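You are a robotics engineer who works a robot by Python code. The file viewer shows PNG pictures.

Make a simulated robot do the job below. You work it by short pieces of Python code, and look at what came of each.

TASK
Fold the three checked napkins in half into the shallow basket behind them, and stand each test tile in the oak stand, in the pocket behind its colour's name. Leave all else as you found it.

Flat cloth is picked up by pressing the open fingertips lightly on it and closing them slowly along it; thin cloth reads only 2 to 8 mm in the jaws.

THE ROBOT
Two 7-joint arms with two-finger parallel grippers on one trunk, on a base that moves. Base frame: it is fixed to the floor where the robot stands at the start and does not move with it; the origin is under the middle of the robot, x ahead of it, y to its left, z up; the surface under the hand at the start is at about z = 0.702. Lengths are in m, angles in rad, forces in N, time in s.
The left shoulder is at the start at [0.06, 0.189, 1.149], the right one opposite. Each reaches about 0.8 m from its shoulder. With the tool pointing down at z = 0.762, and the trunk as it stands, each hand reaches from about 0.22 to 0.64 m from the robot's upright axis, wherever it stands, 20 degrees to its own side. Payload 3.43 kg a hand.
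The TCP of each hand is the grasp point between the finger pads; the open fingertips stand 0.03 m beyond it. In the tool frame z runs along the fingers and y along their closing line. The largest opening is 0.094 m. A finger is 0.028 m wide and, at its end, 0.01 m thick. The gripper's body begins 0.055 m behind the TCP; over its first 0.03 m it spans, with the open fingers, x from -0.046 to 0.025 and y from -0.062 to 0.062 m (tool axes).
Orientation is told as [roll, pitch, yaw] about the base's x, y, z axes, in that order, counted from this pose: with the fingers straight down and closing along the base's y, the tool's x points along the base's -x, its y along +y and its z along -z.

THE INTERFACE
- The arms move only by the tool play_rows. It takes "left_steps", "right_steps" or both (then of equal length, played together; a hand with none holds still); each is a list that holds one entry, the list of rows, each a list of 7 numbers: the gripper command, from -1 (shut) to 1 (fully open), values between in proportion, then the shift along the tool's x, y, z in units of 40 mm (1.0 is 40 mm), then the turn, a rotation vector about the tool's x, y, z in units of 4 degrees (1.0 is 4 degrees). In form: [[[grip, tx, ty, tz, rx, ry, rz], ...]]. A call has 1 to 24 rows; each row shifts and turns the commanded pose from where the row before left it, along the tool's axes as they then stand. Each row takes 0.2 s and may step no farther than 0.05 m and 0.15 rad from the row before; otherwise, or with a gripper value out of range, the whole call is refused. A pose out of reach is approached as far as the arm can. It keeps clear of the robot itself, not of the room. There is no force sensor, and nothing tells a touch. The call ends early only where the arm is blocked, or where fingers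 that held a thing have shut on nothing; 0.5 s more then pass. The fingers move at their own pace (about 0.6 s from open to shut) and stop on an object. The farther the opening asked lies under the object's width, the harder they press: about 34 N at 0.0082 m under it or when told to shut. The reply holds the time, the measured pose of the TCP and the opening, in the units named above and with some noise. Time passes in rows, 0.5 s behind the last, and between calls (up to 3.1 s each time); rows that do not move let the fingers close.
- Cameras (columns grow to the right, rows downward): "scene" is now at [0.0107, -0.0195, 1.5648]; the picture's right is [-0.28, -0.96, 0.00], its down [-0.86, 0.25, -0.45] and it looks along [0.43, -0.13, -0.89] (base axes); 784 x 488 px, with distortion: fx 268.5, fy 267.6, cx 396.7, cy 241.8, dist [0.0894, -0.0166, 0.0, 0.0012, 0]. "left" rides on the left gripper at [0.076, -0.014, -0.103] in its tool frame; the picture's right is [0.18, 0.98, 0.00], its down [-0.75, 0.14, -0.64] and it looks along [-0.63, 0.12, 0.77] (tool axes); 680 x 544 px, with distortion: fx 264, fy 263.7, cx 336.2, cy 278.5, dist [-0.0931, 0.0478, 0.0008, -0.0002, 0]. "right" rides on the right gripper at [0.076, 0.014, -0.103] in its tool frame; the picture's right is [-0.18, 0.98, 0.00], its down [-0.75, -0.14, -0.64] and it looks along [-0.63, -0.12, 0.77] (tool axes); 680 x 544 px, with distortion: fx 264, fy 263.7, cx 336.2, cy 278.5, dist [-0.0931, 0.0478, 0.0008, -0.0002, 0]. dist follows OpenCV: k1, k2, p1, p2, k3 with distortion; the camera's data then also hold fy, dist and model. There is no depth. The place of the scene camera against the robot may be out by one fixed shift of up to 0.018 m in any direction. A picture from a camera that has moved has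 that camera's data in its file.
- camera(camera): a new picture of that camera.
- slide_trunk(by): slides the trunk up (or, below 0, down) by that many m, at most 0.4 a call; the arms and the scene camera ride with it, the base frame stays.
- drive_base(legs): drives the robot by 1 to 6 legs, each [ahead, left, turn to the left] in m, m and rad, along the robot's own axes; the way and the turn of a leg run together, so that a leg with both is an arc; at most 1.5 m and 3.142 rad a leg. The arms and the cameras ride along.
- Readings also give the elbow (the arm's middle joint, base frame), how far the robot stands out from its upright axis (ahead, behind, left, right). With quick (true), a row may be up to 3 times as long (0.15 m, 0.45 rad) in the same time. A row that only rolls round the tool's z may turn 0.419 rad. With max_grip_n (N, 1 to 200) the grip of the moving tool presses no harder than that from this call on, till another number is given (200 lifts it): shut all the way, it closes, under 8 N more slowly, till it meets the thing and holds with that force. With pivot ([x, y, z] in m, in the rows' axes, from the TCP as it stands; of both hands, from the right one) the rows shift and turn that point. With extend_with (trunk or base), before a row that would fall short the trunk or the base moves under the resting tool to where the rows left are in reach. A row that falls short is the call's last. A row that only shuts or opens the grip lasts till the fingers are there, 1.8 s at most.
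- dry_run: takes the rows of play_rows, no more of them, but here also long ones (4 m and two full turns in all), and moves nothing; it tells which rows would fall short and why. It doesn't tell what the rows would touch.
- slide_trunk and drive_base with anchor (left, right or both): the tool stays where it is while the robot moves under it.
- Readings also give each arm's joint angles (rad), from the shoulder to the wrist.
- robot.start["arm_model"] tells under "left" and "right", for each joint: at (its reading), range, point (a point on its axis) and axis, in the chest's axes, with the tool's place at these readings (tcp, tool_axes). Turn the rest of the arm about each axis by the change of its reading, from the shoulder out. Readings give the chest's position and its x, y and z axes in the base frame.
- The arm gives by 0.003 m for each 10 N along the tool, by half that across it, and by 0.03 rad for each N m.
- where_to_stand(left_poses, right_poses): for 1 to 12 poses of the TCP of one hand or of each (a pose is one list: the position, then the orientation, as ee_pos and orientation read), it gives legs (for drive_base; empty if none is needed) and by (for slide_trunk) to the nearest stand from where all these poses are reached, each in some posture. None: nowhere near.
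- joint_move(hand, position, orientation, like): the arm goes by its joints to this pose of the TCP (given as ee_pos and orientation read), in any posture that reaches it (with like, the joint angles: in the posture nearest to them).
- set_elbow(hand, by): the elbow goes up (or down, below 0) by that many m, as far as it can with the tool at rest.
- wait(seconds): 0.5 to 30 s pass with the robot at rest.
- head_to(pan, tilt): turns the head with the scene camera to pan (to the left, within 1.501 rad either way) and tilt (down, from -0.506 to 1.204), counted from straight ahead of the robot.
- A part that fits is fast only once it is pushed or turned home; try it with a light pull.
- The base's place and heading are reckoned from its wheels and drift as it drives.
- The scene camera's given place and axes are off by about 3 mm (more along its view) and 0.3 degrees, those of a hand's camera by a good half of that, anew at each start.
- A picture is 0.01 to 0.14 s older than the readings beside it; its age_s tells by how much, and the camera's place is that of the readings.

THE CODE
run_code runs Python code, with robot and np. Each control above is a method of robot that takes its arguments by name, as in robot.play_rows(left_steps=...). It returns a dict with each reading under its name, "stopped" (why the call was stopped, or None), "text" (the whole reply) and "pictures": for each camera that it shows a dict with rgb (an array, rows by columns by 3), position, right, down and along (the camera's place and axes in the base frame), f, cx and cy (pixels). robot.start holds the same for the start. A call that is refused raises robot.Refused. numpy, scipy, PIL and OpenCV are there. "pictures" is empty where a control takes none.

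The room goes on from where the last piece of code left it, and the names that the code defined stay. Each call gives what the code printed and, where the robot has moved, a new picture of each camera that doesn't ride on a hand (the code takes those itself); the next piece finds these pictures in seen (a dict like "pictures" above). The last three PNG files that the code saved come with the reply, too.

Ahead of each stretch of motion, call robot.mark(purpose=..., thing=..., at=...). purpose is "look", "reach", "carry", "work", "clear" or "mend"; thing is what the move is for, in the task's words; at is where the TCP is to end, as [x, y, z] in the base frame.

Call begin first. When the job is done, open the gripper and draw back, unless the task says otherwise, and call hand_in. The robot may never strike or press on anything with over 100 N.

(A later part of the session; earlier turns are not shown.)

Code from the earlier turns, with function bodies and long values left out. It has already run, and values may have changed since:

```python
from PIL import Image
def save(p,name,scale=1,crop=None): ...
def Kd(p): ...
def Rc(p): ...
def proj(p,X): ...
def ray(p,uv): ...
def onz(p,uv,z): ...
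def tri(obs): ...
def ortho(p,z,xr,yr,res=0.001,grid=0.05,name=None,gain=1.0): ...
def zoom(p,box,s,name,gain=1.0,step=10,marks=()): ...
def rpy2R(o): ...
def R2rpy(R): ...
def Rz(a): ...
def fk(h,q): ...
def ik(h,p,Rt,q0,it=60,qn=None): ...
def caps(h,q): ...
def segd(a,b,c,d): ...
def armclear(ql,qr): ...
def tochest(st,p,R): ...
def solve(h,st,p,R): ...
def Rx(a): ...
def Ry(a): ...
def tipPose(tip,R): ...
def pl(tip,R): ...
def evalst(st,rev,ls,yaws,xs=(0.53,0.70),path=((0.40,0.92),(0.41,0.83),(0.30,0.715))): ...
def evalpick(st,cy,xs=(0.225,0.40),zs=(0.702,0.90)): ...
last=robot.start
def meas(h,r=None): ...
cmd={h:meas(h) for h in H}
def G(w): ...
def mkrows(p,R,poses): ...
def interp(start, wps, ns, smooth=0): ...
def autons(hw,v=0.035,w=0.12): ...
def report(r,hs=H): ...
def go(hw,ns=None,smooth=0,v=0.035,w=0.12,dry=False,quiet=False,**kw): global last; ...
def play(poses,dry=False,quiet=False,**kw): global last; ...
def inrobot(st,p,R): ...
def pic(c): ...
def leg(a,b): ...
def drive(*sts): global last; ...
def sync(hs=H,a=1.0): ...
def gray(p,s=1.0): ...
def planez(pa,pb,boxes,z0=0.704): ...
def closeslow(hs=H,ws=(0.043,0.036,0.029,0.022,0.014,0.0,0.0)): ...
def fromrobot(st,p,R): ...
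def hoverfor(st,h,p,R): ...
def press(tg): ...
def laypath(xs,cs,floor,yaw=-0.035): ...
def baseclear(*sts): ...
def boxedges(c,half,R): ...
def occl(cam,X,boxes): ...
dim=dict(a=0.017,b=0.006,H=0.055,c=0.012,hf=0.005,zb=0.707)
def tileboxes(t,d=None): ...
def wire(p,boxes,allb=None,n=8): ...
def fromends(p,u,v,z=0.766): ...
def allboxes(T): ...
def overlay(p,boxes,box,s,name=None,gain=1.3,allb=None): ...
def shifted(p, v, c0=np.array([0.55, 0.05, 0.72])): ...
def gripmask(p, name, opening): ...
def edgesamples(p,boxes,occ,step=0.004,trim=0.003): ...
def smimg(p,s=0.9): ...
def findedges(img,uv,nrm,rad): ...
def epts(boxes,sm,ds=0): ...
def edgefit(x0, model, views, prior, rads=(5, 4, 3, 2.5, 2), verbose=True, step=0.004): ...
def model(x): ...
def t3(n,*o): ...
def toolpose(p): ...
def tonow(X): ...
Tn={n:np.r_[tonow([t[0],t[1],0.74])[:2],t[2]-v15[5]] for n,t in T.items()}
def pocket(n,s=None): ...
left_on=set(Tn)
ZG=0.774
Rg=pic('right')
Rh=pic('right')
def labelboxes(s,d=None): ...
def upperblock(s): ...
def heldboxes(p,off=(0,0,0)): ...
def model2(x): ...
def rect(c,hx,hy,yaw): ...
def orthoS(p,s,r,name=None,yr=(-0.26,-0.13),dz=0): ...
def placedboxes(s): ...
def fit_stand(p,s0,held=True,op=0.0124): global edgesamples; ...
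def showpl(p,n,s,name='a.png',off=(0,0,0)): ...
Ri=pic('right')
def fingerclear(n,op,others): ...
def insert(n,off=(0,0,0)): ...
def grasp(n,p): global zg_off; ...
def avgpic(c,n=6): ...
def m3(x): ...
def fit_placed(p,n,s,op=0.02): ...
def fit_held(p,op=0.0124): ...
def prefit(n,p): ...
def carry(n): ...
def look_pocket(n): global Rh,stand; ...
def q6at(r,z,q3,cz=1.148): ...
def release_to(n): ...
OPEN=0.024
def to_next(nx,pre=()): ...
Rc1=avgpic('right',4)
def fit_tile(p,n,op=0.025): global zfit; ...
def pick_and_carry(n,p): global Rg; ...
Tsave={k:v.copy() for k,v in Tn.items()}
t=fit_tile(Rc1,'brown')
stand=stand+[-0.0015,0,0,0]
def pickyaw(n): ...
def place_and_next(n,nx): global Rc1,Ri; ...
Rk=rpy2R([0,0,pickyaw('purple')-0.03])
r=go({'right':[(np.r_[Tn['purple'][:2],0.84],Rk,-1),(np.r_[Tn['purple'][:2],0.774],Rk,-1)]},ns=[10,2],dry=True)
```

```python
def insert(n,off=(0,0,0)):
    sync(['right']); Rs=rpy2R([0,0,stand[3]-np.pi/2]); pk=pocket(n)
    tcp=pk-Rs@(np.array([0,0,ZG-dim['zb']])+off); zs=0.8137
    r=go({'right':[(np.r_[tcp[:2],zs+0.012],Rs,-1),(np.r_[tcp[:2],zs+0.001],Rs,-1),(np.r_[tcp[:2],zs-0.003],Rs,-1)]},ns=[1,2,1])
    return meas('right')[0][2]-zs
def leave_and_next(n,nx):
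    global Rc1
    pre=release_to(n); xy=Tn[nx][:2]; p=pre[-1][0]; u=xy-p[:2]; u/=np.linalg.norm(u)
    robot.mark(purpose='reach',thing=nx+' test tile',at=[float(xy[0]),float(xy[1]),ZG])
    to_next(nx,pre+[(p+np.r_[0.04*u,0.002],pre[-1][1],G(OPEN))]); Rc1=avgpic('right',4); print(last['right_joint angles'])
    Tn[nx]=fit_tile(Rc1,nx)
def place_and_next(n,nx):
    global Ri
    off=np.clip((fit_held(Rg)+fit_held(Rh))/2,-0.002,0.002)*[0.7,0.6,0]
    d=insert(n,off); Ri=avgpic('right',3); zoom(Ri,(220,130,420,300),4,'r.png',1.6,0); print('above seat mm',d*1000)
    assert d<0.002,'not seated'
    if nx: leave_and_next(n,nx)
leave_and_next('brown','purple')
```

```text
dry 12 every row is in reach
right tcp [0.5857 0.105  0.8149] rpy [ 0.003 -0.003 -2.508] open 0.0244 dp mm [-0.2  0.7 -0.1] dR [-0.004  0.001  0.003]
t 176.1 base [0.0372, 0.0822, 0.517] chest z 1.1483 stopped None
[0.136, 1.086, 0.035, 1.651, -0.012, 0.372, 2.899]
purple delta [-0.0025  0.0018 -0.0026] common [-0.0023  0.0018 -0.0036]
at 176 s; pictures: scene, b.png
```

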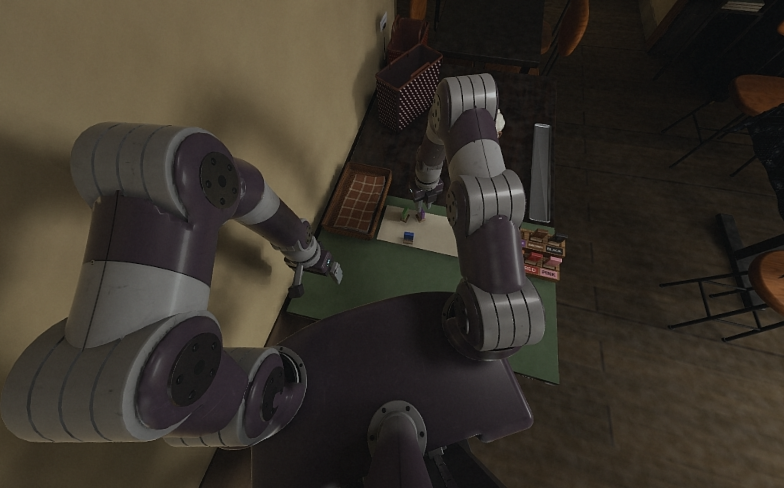

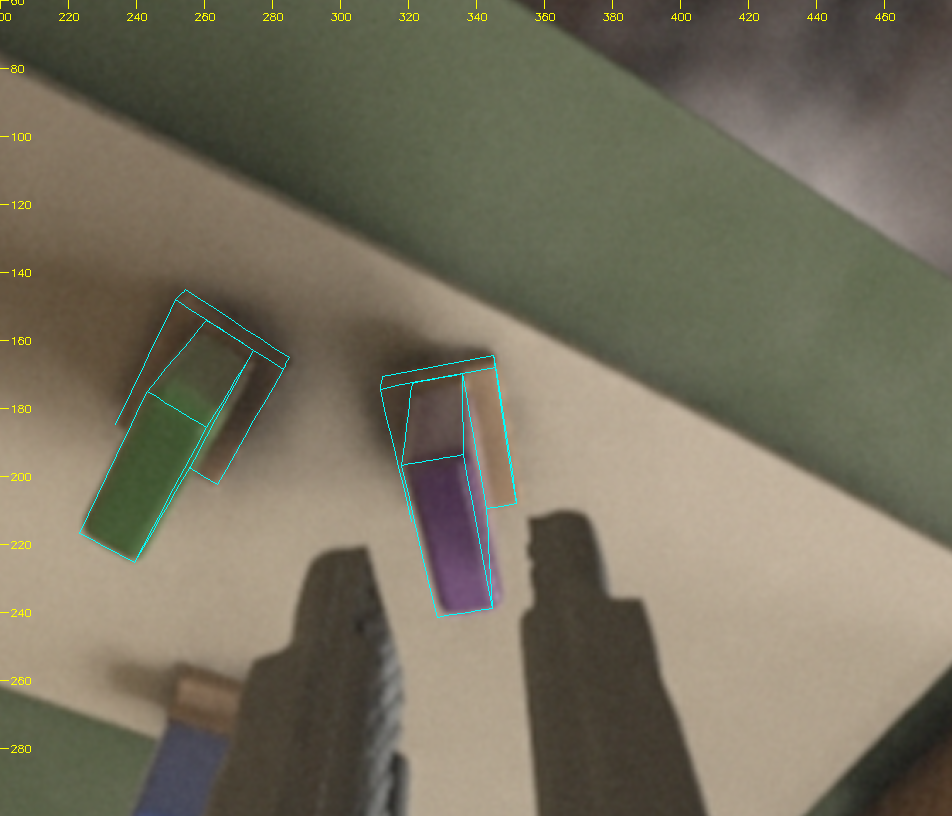

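```python
def grasp(n,p):
    sync(['right']); Rk=rpy2R([0,0,pickyaw(n)]); xy=Tn[n][:2]; z=ZG+float(np.clip(0.8*zfit,-0.004,0.002))
    go({'right':[(np.r_[xy,0.798],Rk,None),(np.r_[xy,z],Rk,None)]},ns=[2,2],quiet=True)
    r=play({'right':[[cmd['right'][0],Rk,-1]]},max_grip_n=15)
    assert 0.007<r['right_opening']<0.0145, r['right_opening']
    left_on.discard(n)
Tn['purple']=Tn['purple']+np.r_[rpy2R([0,0,pickyaw('purple')])[:2,1]*0.0005,0]
pick_and_carry('purple',Rc1)
```

```text
right tcp [0.5841 0.1058 0.7716] rpy [ 0.     0.    -2.517] open 0.0128 dp mm [0.3 0.1 0.4] dR [ 0.     0.    -0.003]
t 178.8 base [0.0372, 0.0822, 0.517] chest z 1.1483 stopped None
right tcp [ 0.572  -0.2221  0.8312] rpy [ 0.002  0.003 -1.595] open 0.0128 dp mm [-1.6 -0.7 -1.2] dR [ 0.003 -0.002 -0.006]
t 181.9 base [0.0372, 0.0822, 0.517] chest z 1.1483 stopped None
stand [ 0.5064 -0.1081  0.7295 -0.0188] delta [ 0.0008  0.0001  0.0007 -0.0004] held [-0.0004 -0.0015  0.0005] [ 0.0007 -0.0003 -0.0006]
pocket - tcp [ 0.0021  0.0005 -0.0714] [0.929, 0.99, 0.106, 1.677, 0.012, 0.367, 1.171]
at 182 s; pictures: scene, a.png
```

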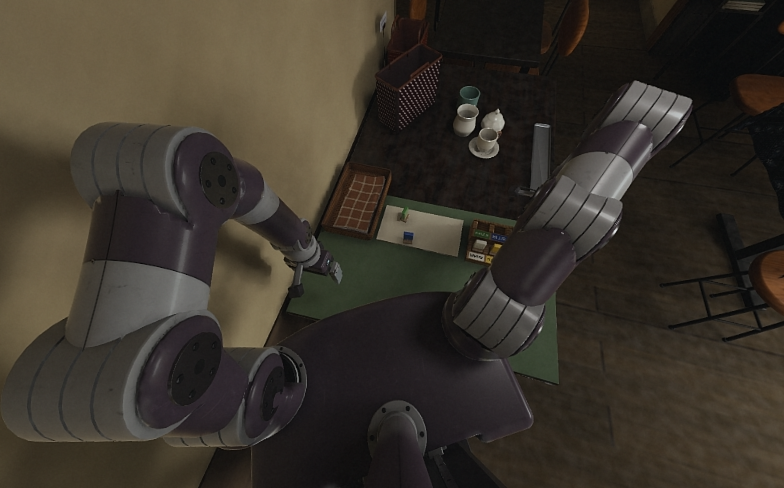

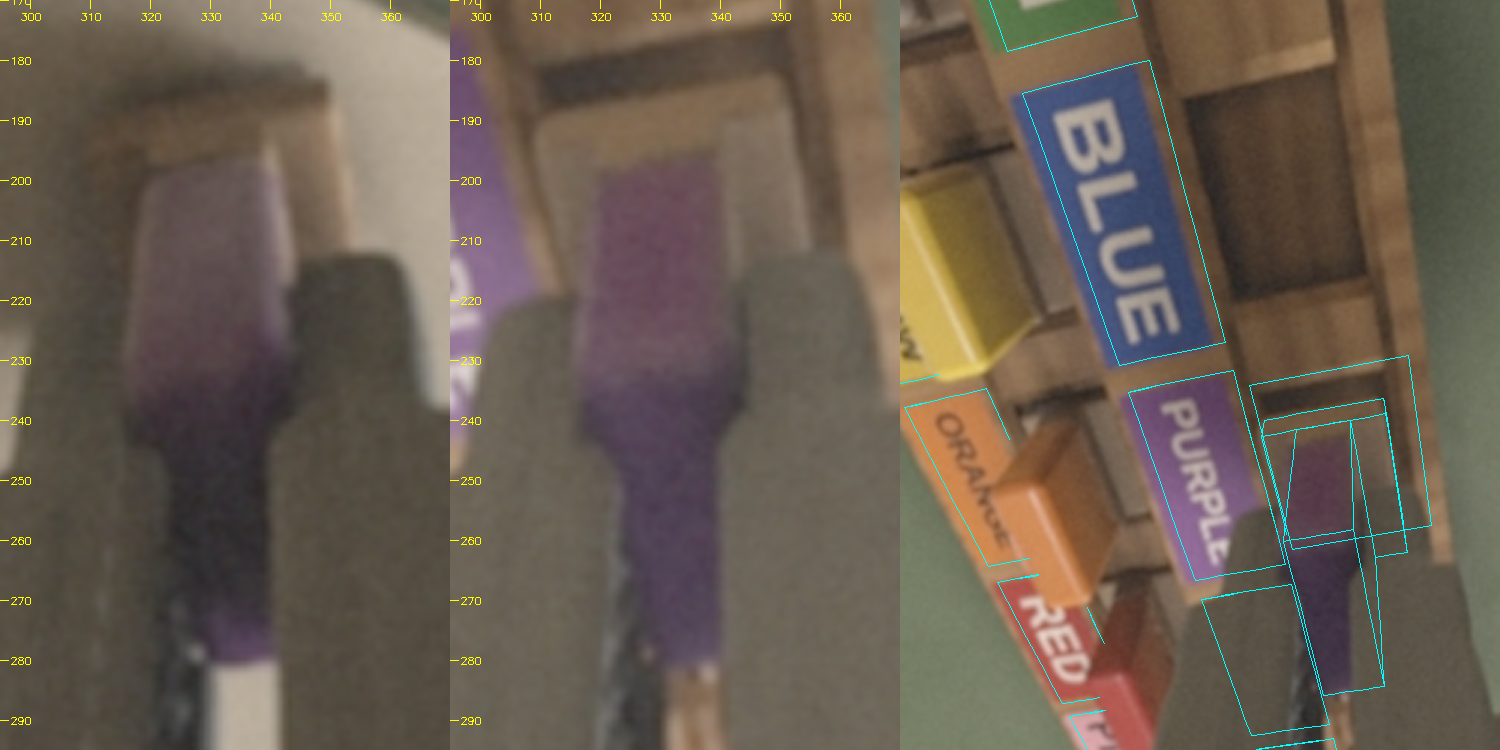

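```python
def showfit():
    zoom(Rh,(190,40,400,300),4.5,'a.png',1.5,0,wire(Rh,labelboxes(stand)+heldboxes(Rh),labelboxes(stand)+heldboxes(Rh)+placedboxes(stand))+[rect(pocket(k),0.0175,0.021,stand[3]) for k in ('purple','blue','green')])
stand=fit_stand(Rh,stand+[-0.0023,0,0,0]); print(stand,pocket('purple')-toolpose(Rh)[0]); showfit()
```

```text
[ 0.5039 -0.108   0.7294 -0.0184] [-0.0004  0.0006 -0.0716]
at 182 s; pictures: a.png
```

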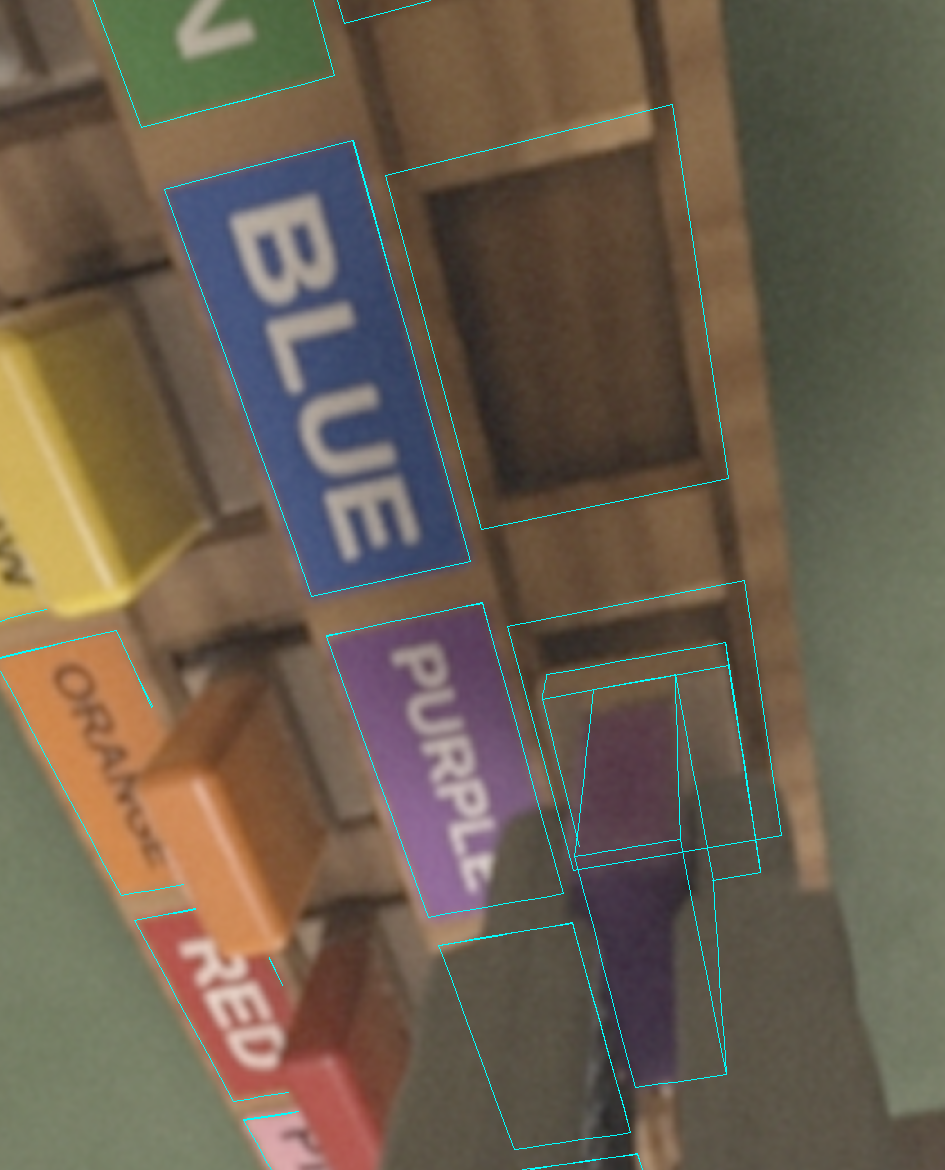

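```python
place_and_next('purple','blue')
```

```text
right tcp [ 0.5725 -0.2213  0.8122] rpy [ 0.002 -0.004 -1.587] open 0.0128 dp mm [0.2 0.1 1.5] dR [-0.004 -0.002  0.002]
t 182.9 base [0.0372, 0.0822, 0.517] chest z 1.1484 stopped None
above seat mm -1.4999999999999458
dry 12 every row is in reach
right tcp [0.4812 0.1292 0.8153] rpy [ 0.002 -0.005 -1.51 ] open 0.0236 dp mm [-0.4  0.4  0.3] dR [-0.005 -0.002  0.004]
t 186.4 base [0.0372, 0.0822, 0.517] chest z 1.1481 stopped None
[-0.044, 0.86, 0.286, 1.874, -0.049, 0.12, 2.117]
blue delta [ 0.0027  0.0006 -0.0036] common [0.0027 0.0006 0.0018]
at 186 s; pictures: scene, r.png, b.png
```

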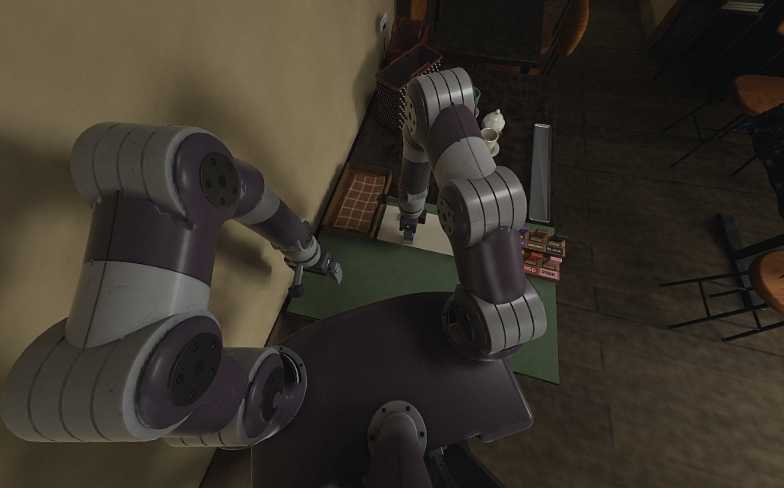

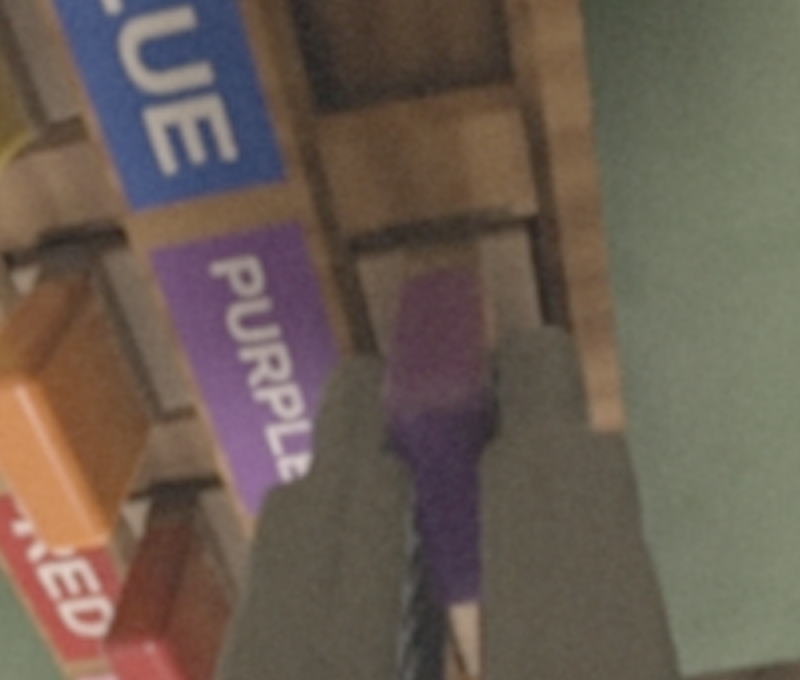

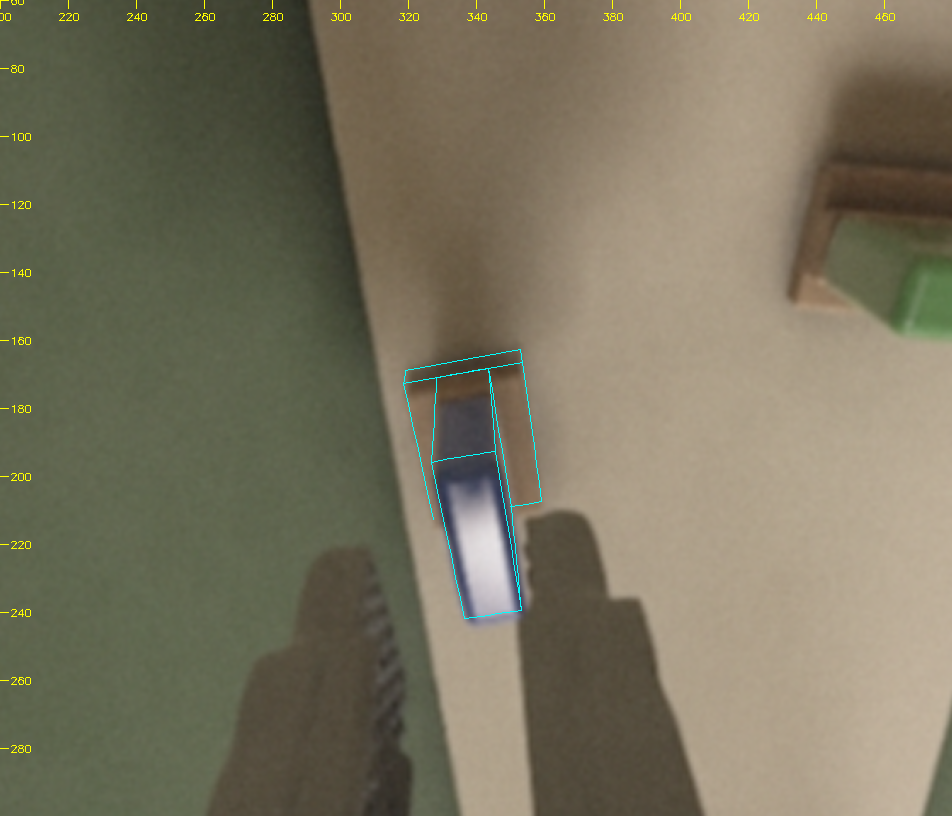

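```python
Tn['blue']=Tn['blue']+[0,-0.0022,0]
p=Rc1; ks=['blue','green']
Tg=Tsave['green']+(Tn['blue']-Tsave['blue'])*[1,1,0]
def m(x): return [[b for t in (Tn['blue']+np.r_[x[:2],0]+x[3:6],Tg+np.r_[x[:2],0]+x[6:9]) for b in tileboxes(t,dict(dim,zb=dim['zb']+x[2]))]],[p]
x=edgefit(np.zeros(9),m,[(p,gripmask(p,'right',0.024))],lambda x:x/np.r_[0.003,0.003,0.002,np.tile([0.0004,0.0004,0.008],2)],rads=(2.5,2,1.5),step=0.002); print(x)
overlay(p,m(x)[0][0],(290,80,520,270),5,'b.png');
```

```text
rms 0.5135805407840012 408
[-0.0001 -0.0003 -0.0005  0.     -0.0003  0.0031 -0.      0.0003 -0.0056]
at 186 s; pictures: b.png
```

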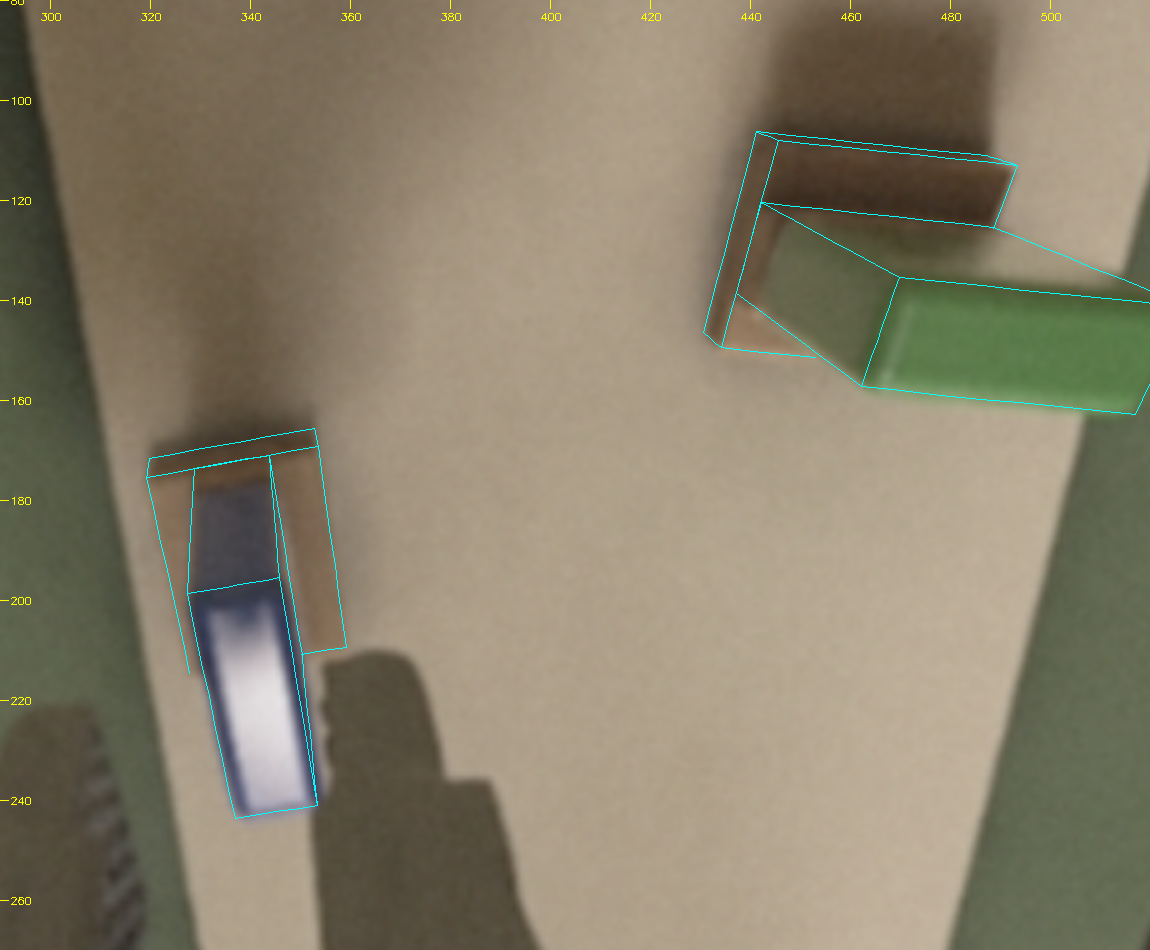

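```python
Tn['blue']=Tn['blue']+np.r_[x[:2],0]+x[3:6]; Tn['green']=Tg+np.r_[x[:2],0]+x[6:9]; zfit=x[2]
pick_and_carry('blue',Rc1)
```

```text
right tcp [0.4841 0.1272 0.7729] rpy [ 0.     0.004 -1.519] open 0.0124 dp mm [-0.2  0.5 -0.7] dR [ 0.004  0.    -0.005]
t 189.1 base [0.0372, 0.0822, 0.517] chest z 1.1481 stopped None
right tcp [ 0.5729 -0.1653  0.8305] rpy [-0.003  0.    -1.592] open 0.0124 dp mm [ 0.1 -0.  -2.4] dR [ 0.     0.003 -0.003]
t 192.0 base [0.0372, 0.0822, 0.517] chest z 1.1484 stopped None
stand [ 0.5049 -0.108   0.7295 -0.0209] delta [ 0.0011  0.0001  0.0002 -0.0025] held [-0.0006 -0.0001  0.0001] [-0.0005 -0.      0.0005]
pocket - tcp [ 0.0009 -0.0003 -0.0706] [0.796, 0.901, 0.237, 1.681, -0.005, 0.323, 1.318]
at 192 s; pictures: scene, a.png
```

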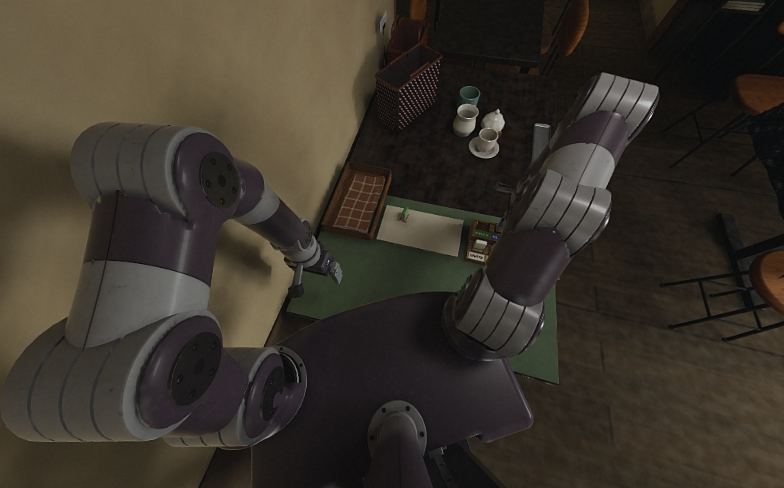

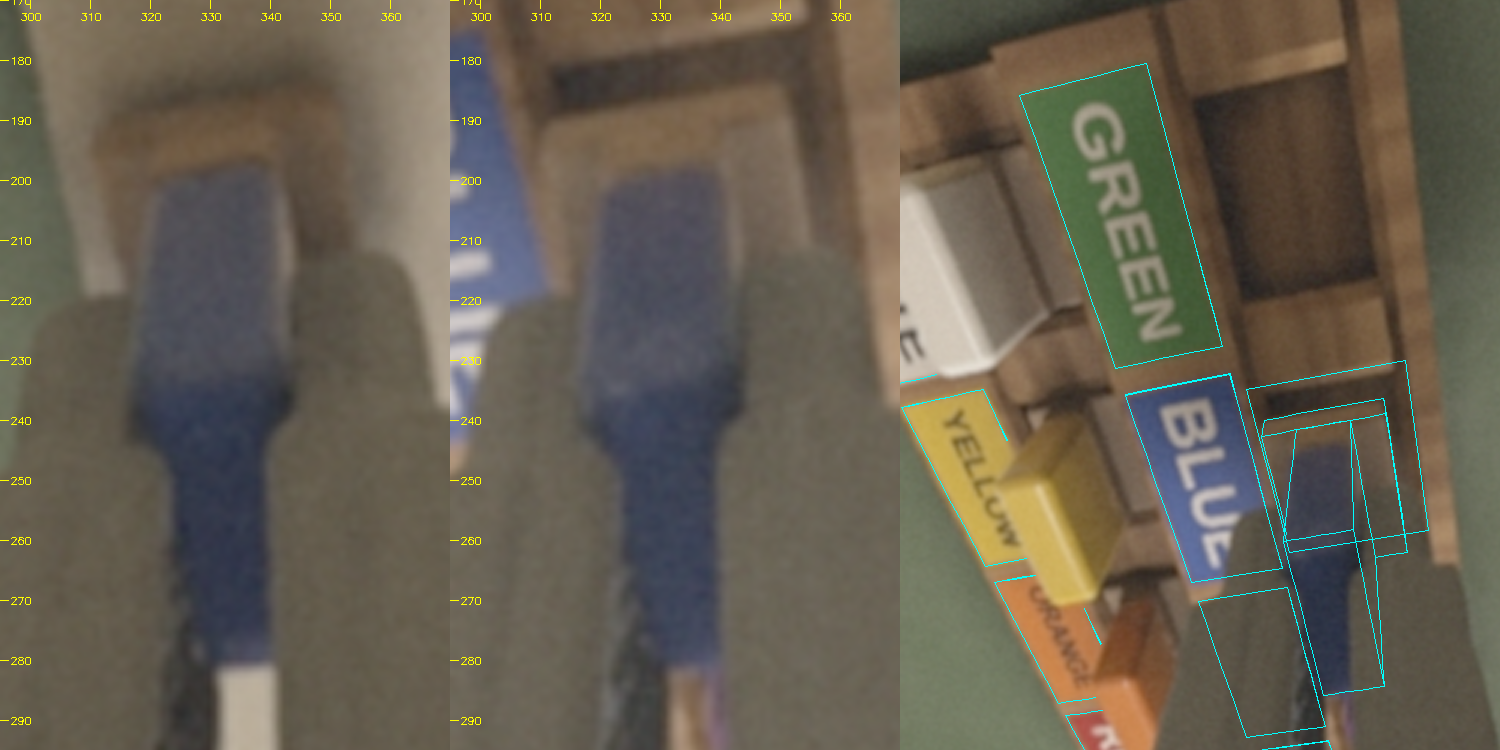

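```python
place_and_next('blue','green')
```

```text
right tcp [ 0.5736 -0.1654  0.8128] rpy [ 0.002  0.005 -1.592] open 0.0124 dp mm [-0.2 -0.4  2.1] dR [ 0.005 -0.002 -0.   ]
t 193.0 base [0.0373, 0.0822, 0.517] chest z 1.1485 stopped None
above seat mm -0.9000000000000119
dry 14 every row is in reach
right tcp [0.5723 0.1597 0.8161] rpy [ 0.004 -0.003 -0.194] open 0.0244 dp mm [-0.3 -0.9  1.1] dR [ 0.003 -0.004  0.   ]
t 197.7 base [0.0372, 0.0822, 0.517] chest z 1.1483 stopped None
[0.01, 1.009, 0.218, 1.487, 0.0, 0.421, 0.7]
green delta [ 0.0027  0.0006 -0.006 ] common [0.0026 0.0005 0.0003]
at 198 s; pictures: scene, r.png, b.png
```

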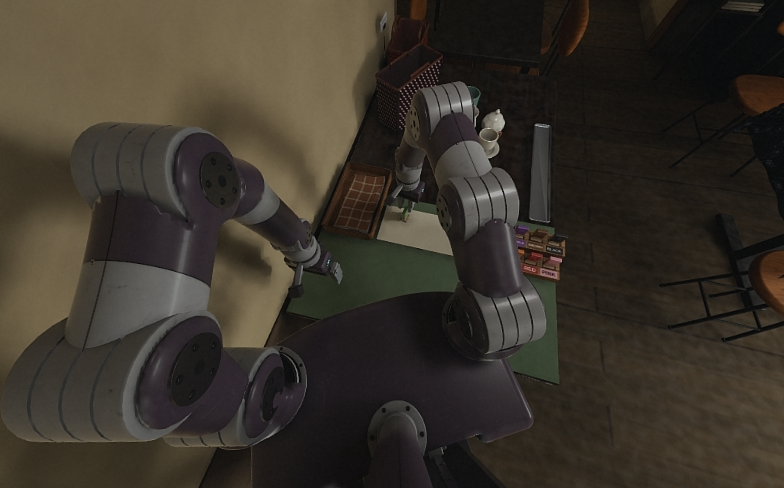

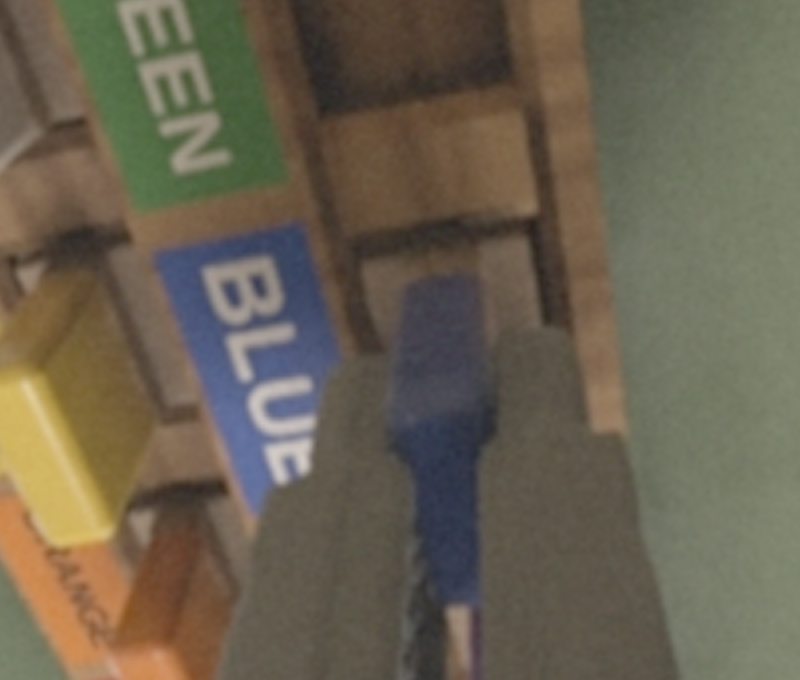

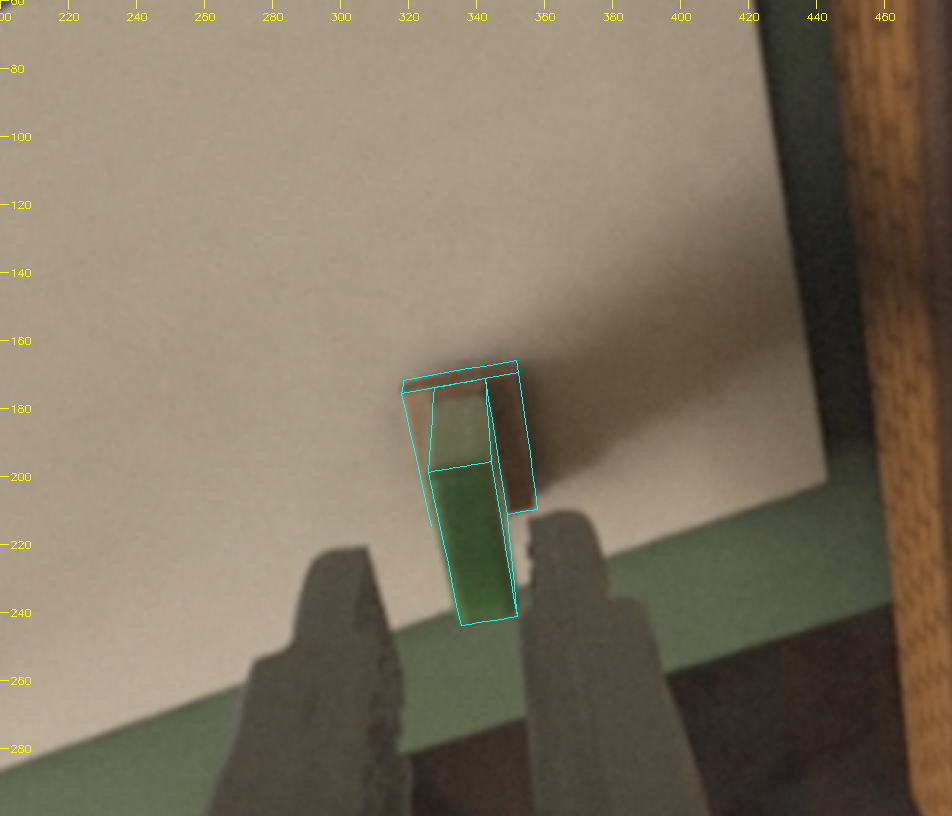

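```python
pick_and_carry('green',Rc1)
```

```text
right tcp [0.5743 0.1611 0.7738] rpy [ 0.     0.002 -0.203] open 0.0124 dp mm [-0.9 -0.1 -0.5] dR [ 0.     0.002 -0.003]
t 200.4 base [0.0372, 0.0822, 0.517] chest z 1.1483 stopped None
right tcp [ 0.5757 -0.1088  0.832 ] rpy [-0.005  0.002 -1.59 ] open 0.0124 dp mm [ 0.8  0.6 -1.1] dR [0.002 0.005 0.002]
t 204.5 base [0.0372, 0.0822, 0.517] chest z 1.1484 stopped None
stand [ 0.5067 -0.1077  0.7309 -0.0291] delta [ 0.0018  0.0002  0.0014 -0.0082] held [-0.0005  0.0002  0.0005] [-0.     -0.0005 -0.0005]
pocket - tcp [ 0.0012 -0.0014 -0.0708] [0.656, 0.838, 0.33, 1.665, 0.002, 0.312, 1.449]
at 205 s; pictures: scene, a.png
```

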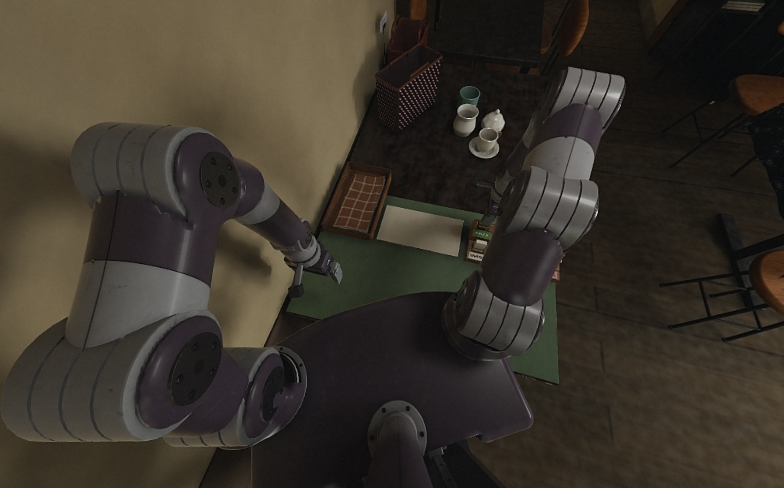

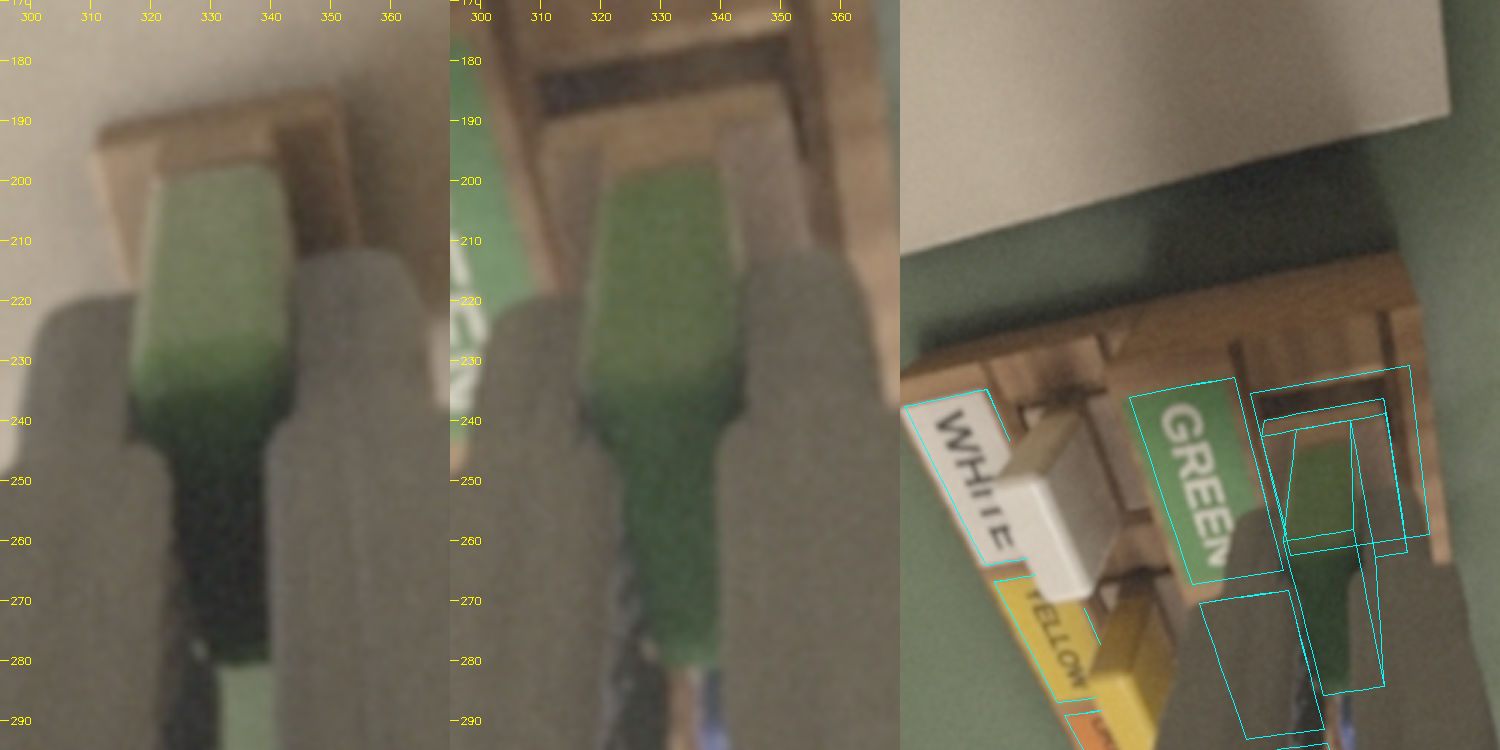

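```python
stand=fit_stand(Rh,np.array([0.5047,-0.1079,0.7297,-0.0209])+[-0.0005,0,0,0]); print(stand,pocket('green')-toolpose(Rh)[0])
zoom(Rh,(180,130,400,300),5,'a.png',1.5,0,wire(Rh,labelboxes(stand)+heldboxes(Rh),labelboxes(stand)+heldboxes(Rh)+placedboxes(stand))+[rect(pocket('green'),0.0175,0.021,stand[3])]);
```

```text
[ 0.5043 -0.1084  0.7291 -0.0231] [-0.0012 -0.0016 -0.0726]
at 205 s; pictures: a.png
```

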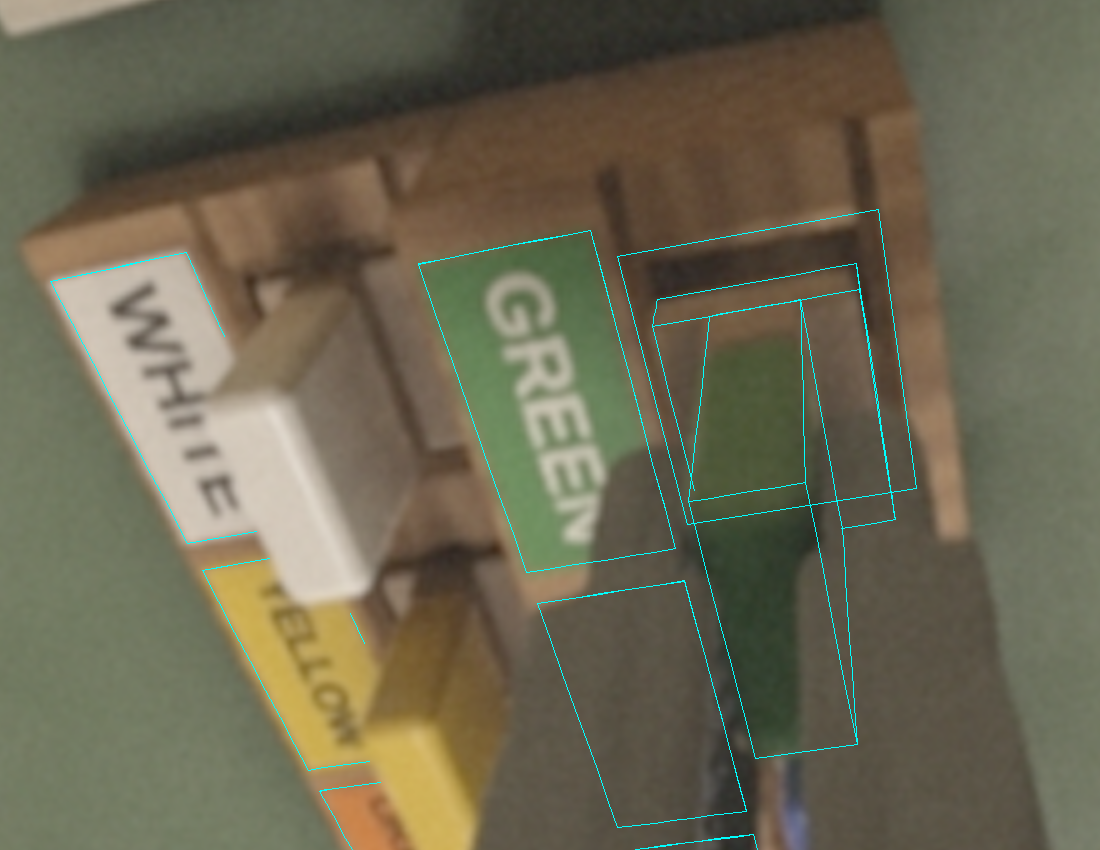

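```python
place_and_next('green',None)
pre=release_to('green'); p,R,_=pre[-1]
robot.mark(purpose='clear',thing='green test tile',at=[0.46,-0.21,0.95])
wps=pre+[(p+[-0.01,-0.005,0.035],R,G(0.03)),(np.array([0.46,-0.21,0.95]),rpy2R([0,0,-0.35]),1.0)]
ns=[1,2,1,9]
r=go({'right':wps},ns=ns,dry=True); assert 'every row' in r['text']
r=go({'right':wps},ns=ns)
Rf=avgpic('right',5); Sf=avgpic('scene',5); Lf=avgpic('left',3)
zoom(Rf,(100,60,560,330),3,'a.png',1.4,0)
zoom(Sf,(310,140,590,300),5,'b.png',1.5,0);
```

```text
right tcp [ 0.5738 -0.1101  0.8138] rpy [ 0.003 -0.003 -1.597] open 0.0124 dp mm [-0.6 -0.3  3.1] dR [-0.003 -0.003 -0.003]
t 205.6 base [0.0372, 0.0822, 0.517] chest z 1.1487 stopped None
above seat mm 0.09999999999998899
dry 13 every row is in reach
right tcp [ 0.4581 -0.2108  0.9501] rpy [ 0.004 -0.007 -0.346] open 0.094 dp mm [-1.9 -0.8  0.1] dR [ 0.001 -0.008  0.004]
t 209.7 base [0.0372, 0.0822, 0.517] chest z 1.1483 stopped None
at 210 s; pictures: scene, r.png, a.png, b.png
```

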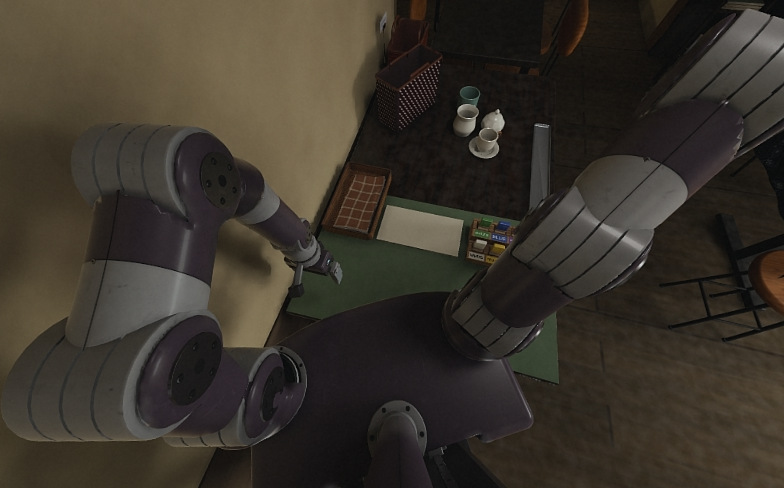

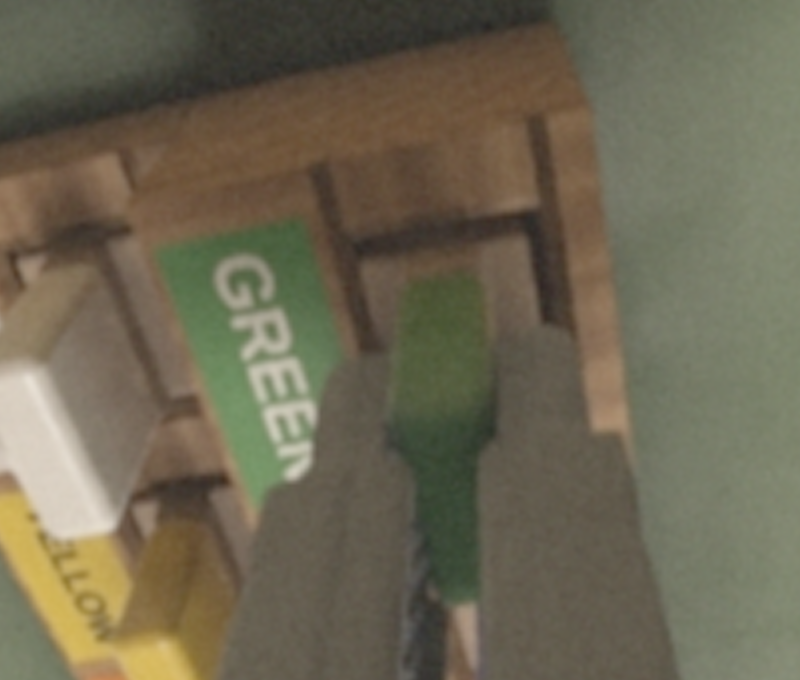

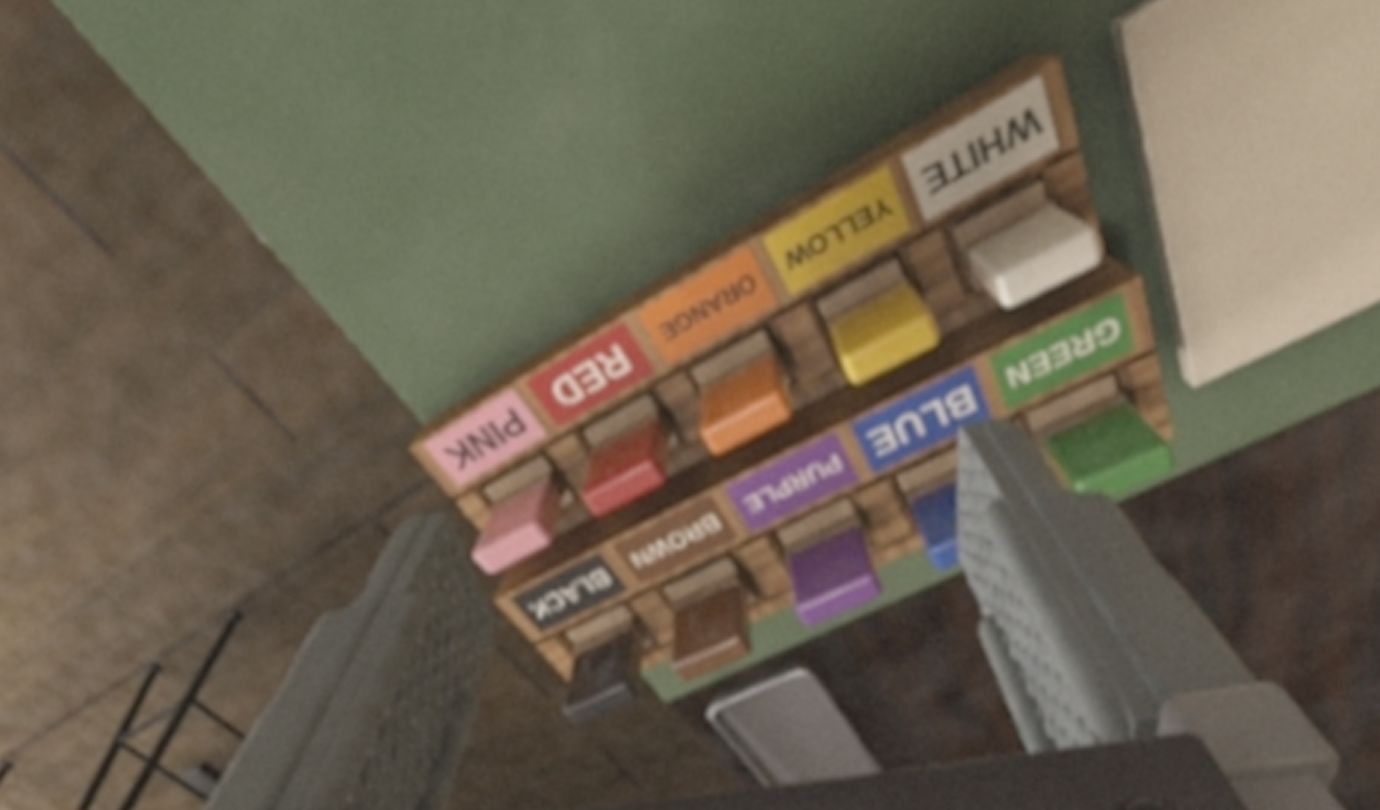

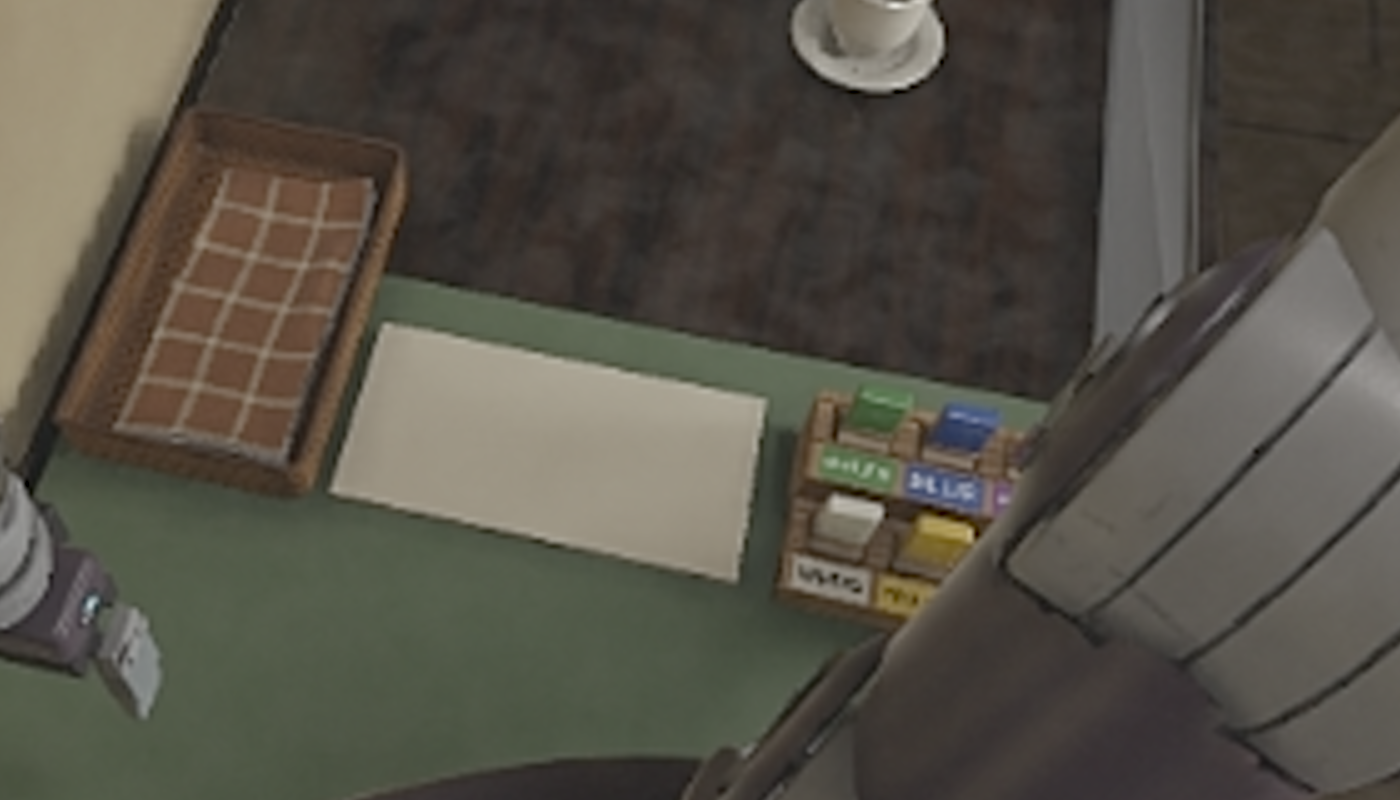

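```python
sf=fit_stand(Rf,stand+[0.002,0.001,0,0.003],False,0.094); print(sf)
overlay(Rf,placedboxes(sf),(230,70,500,310),5,'a.png',1.4);
```

```text
[ 0.5069 -0.1067  0.7303 -0.0123]
at 210 s; pictures: a.png
```

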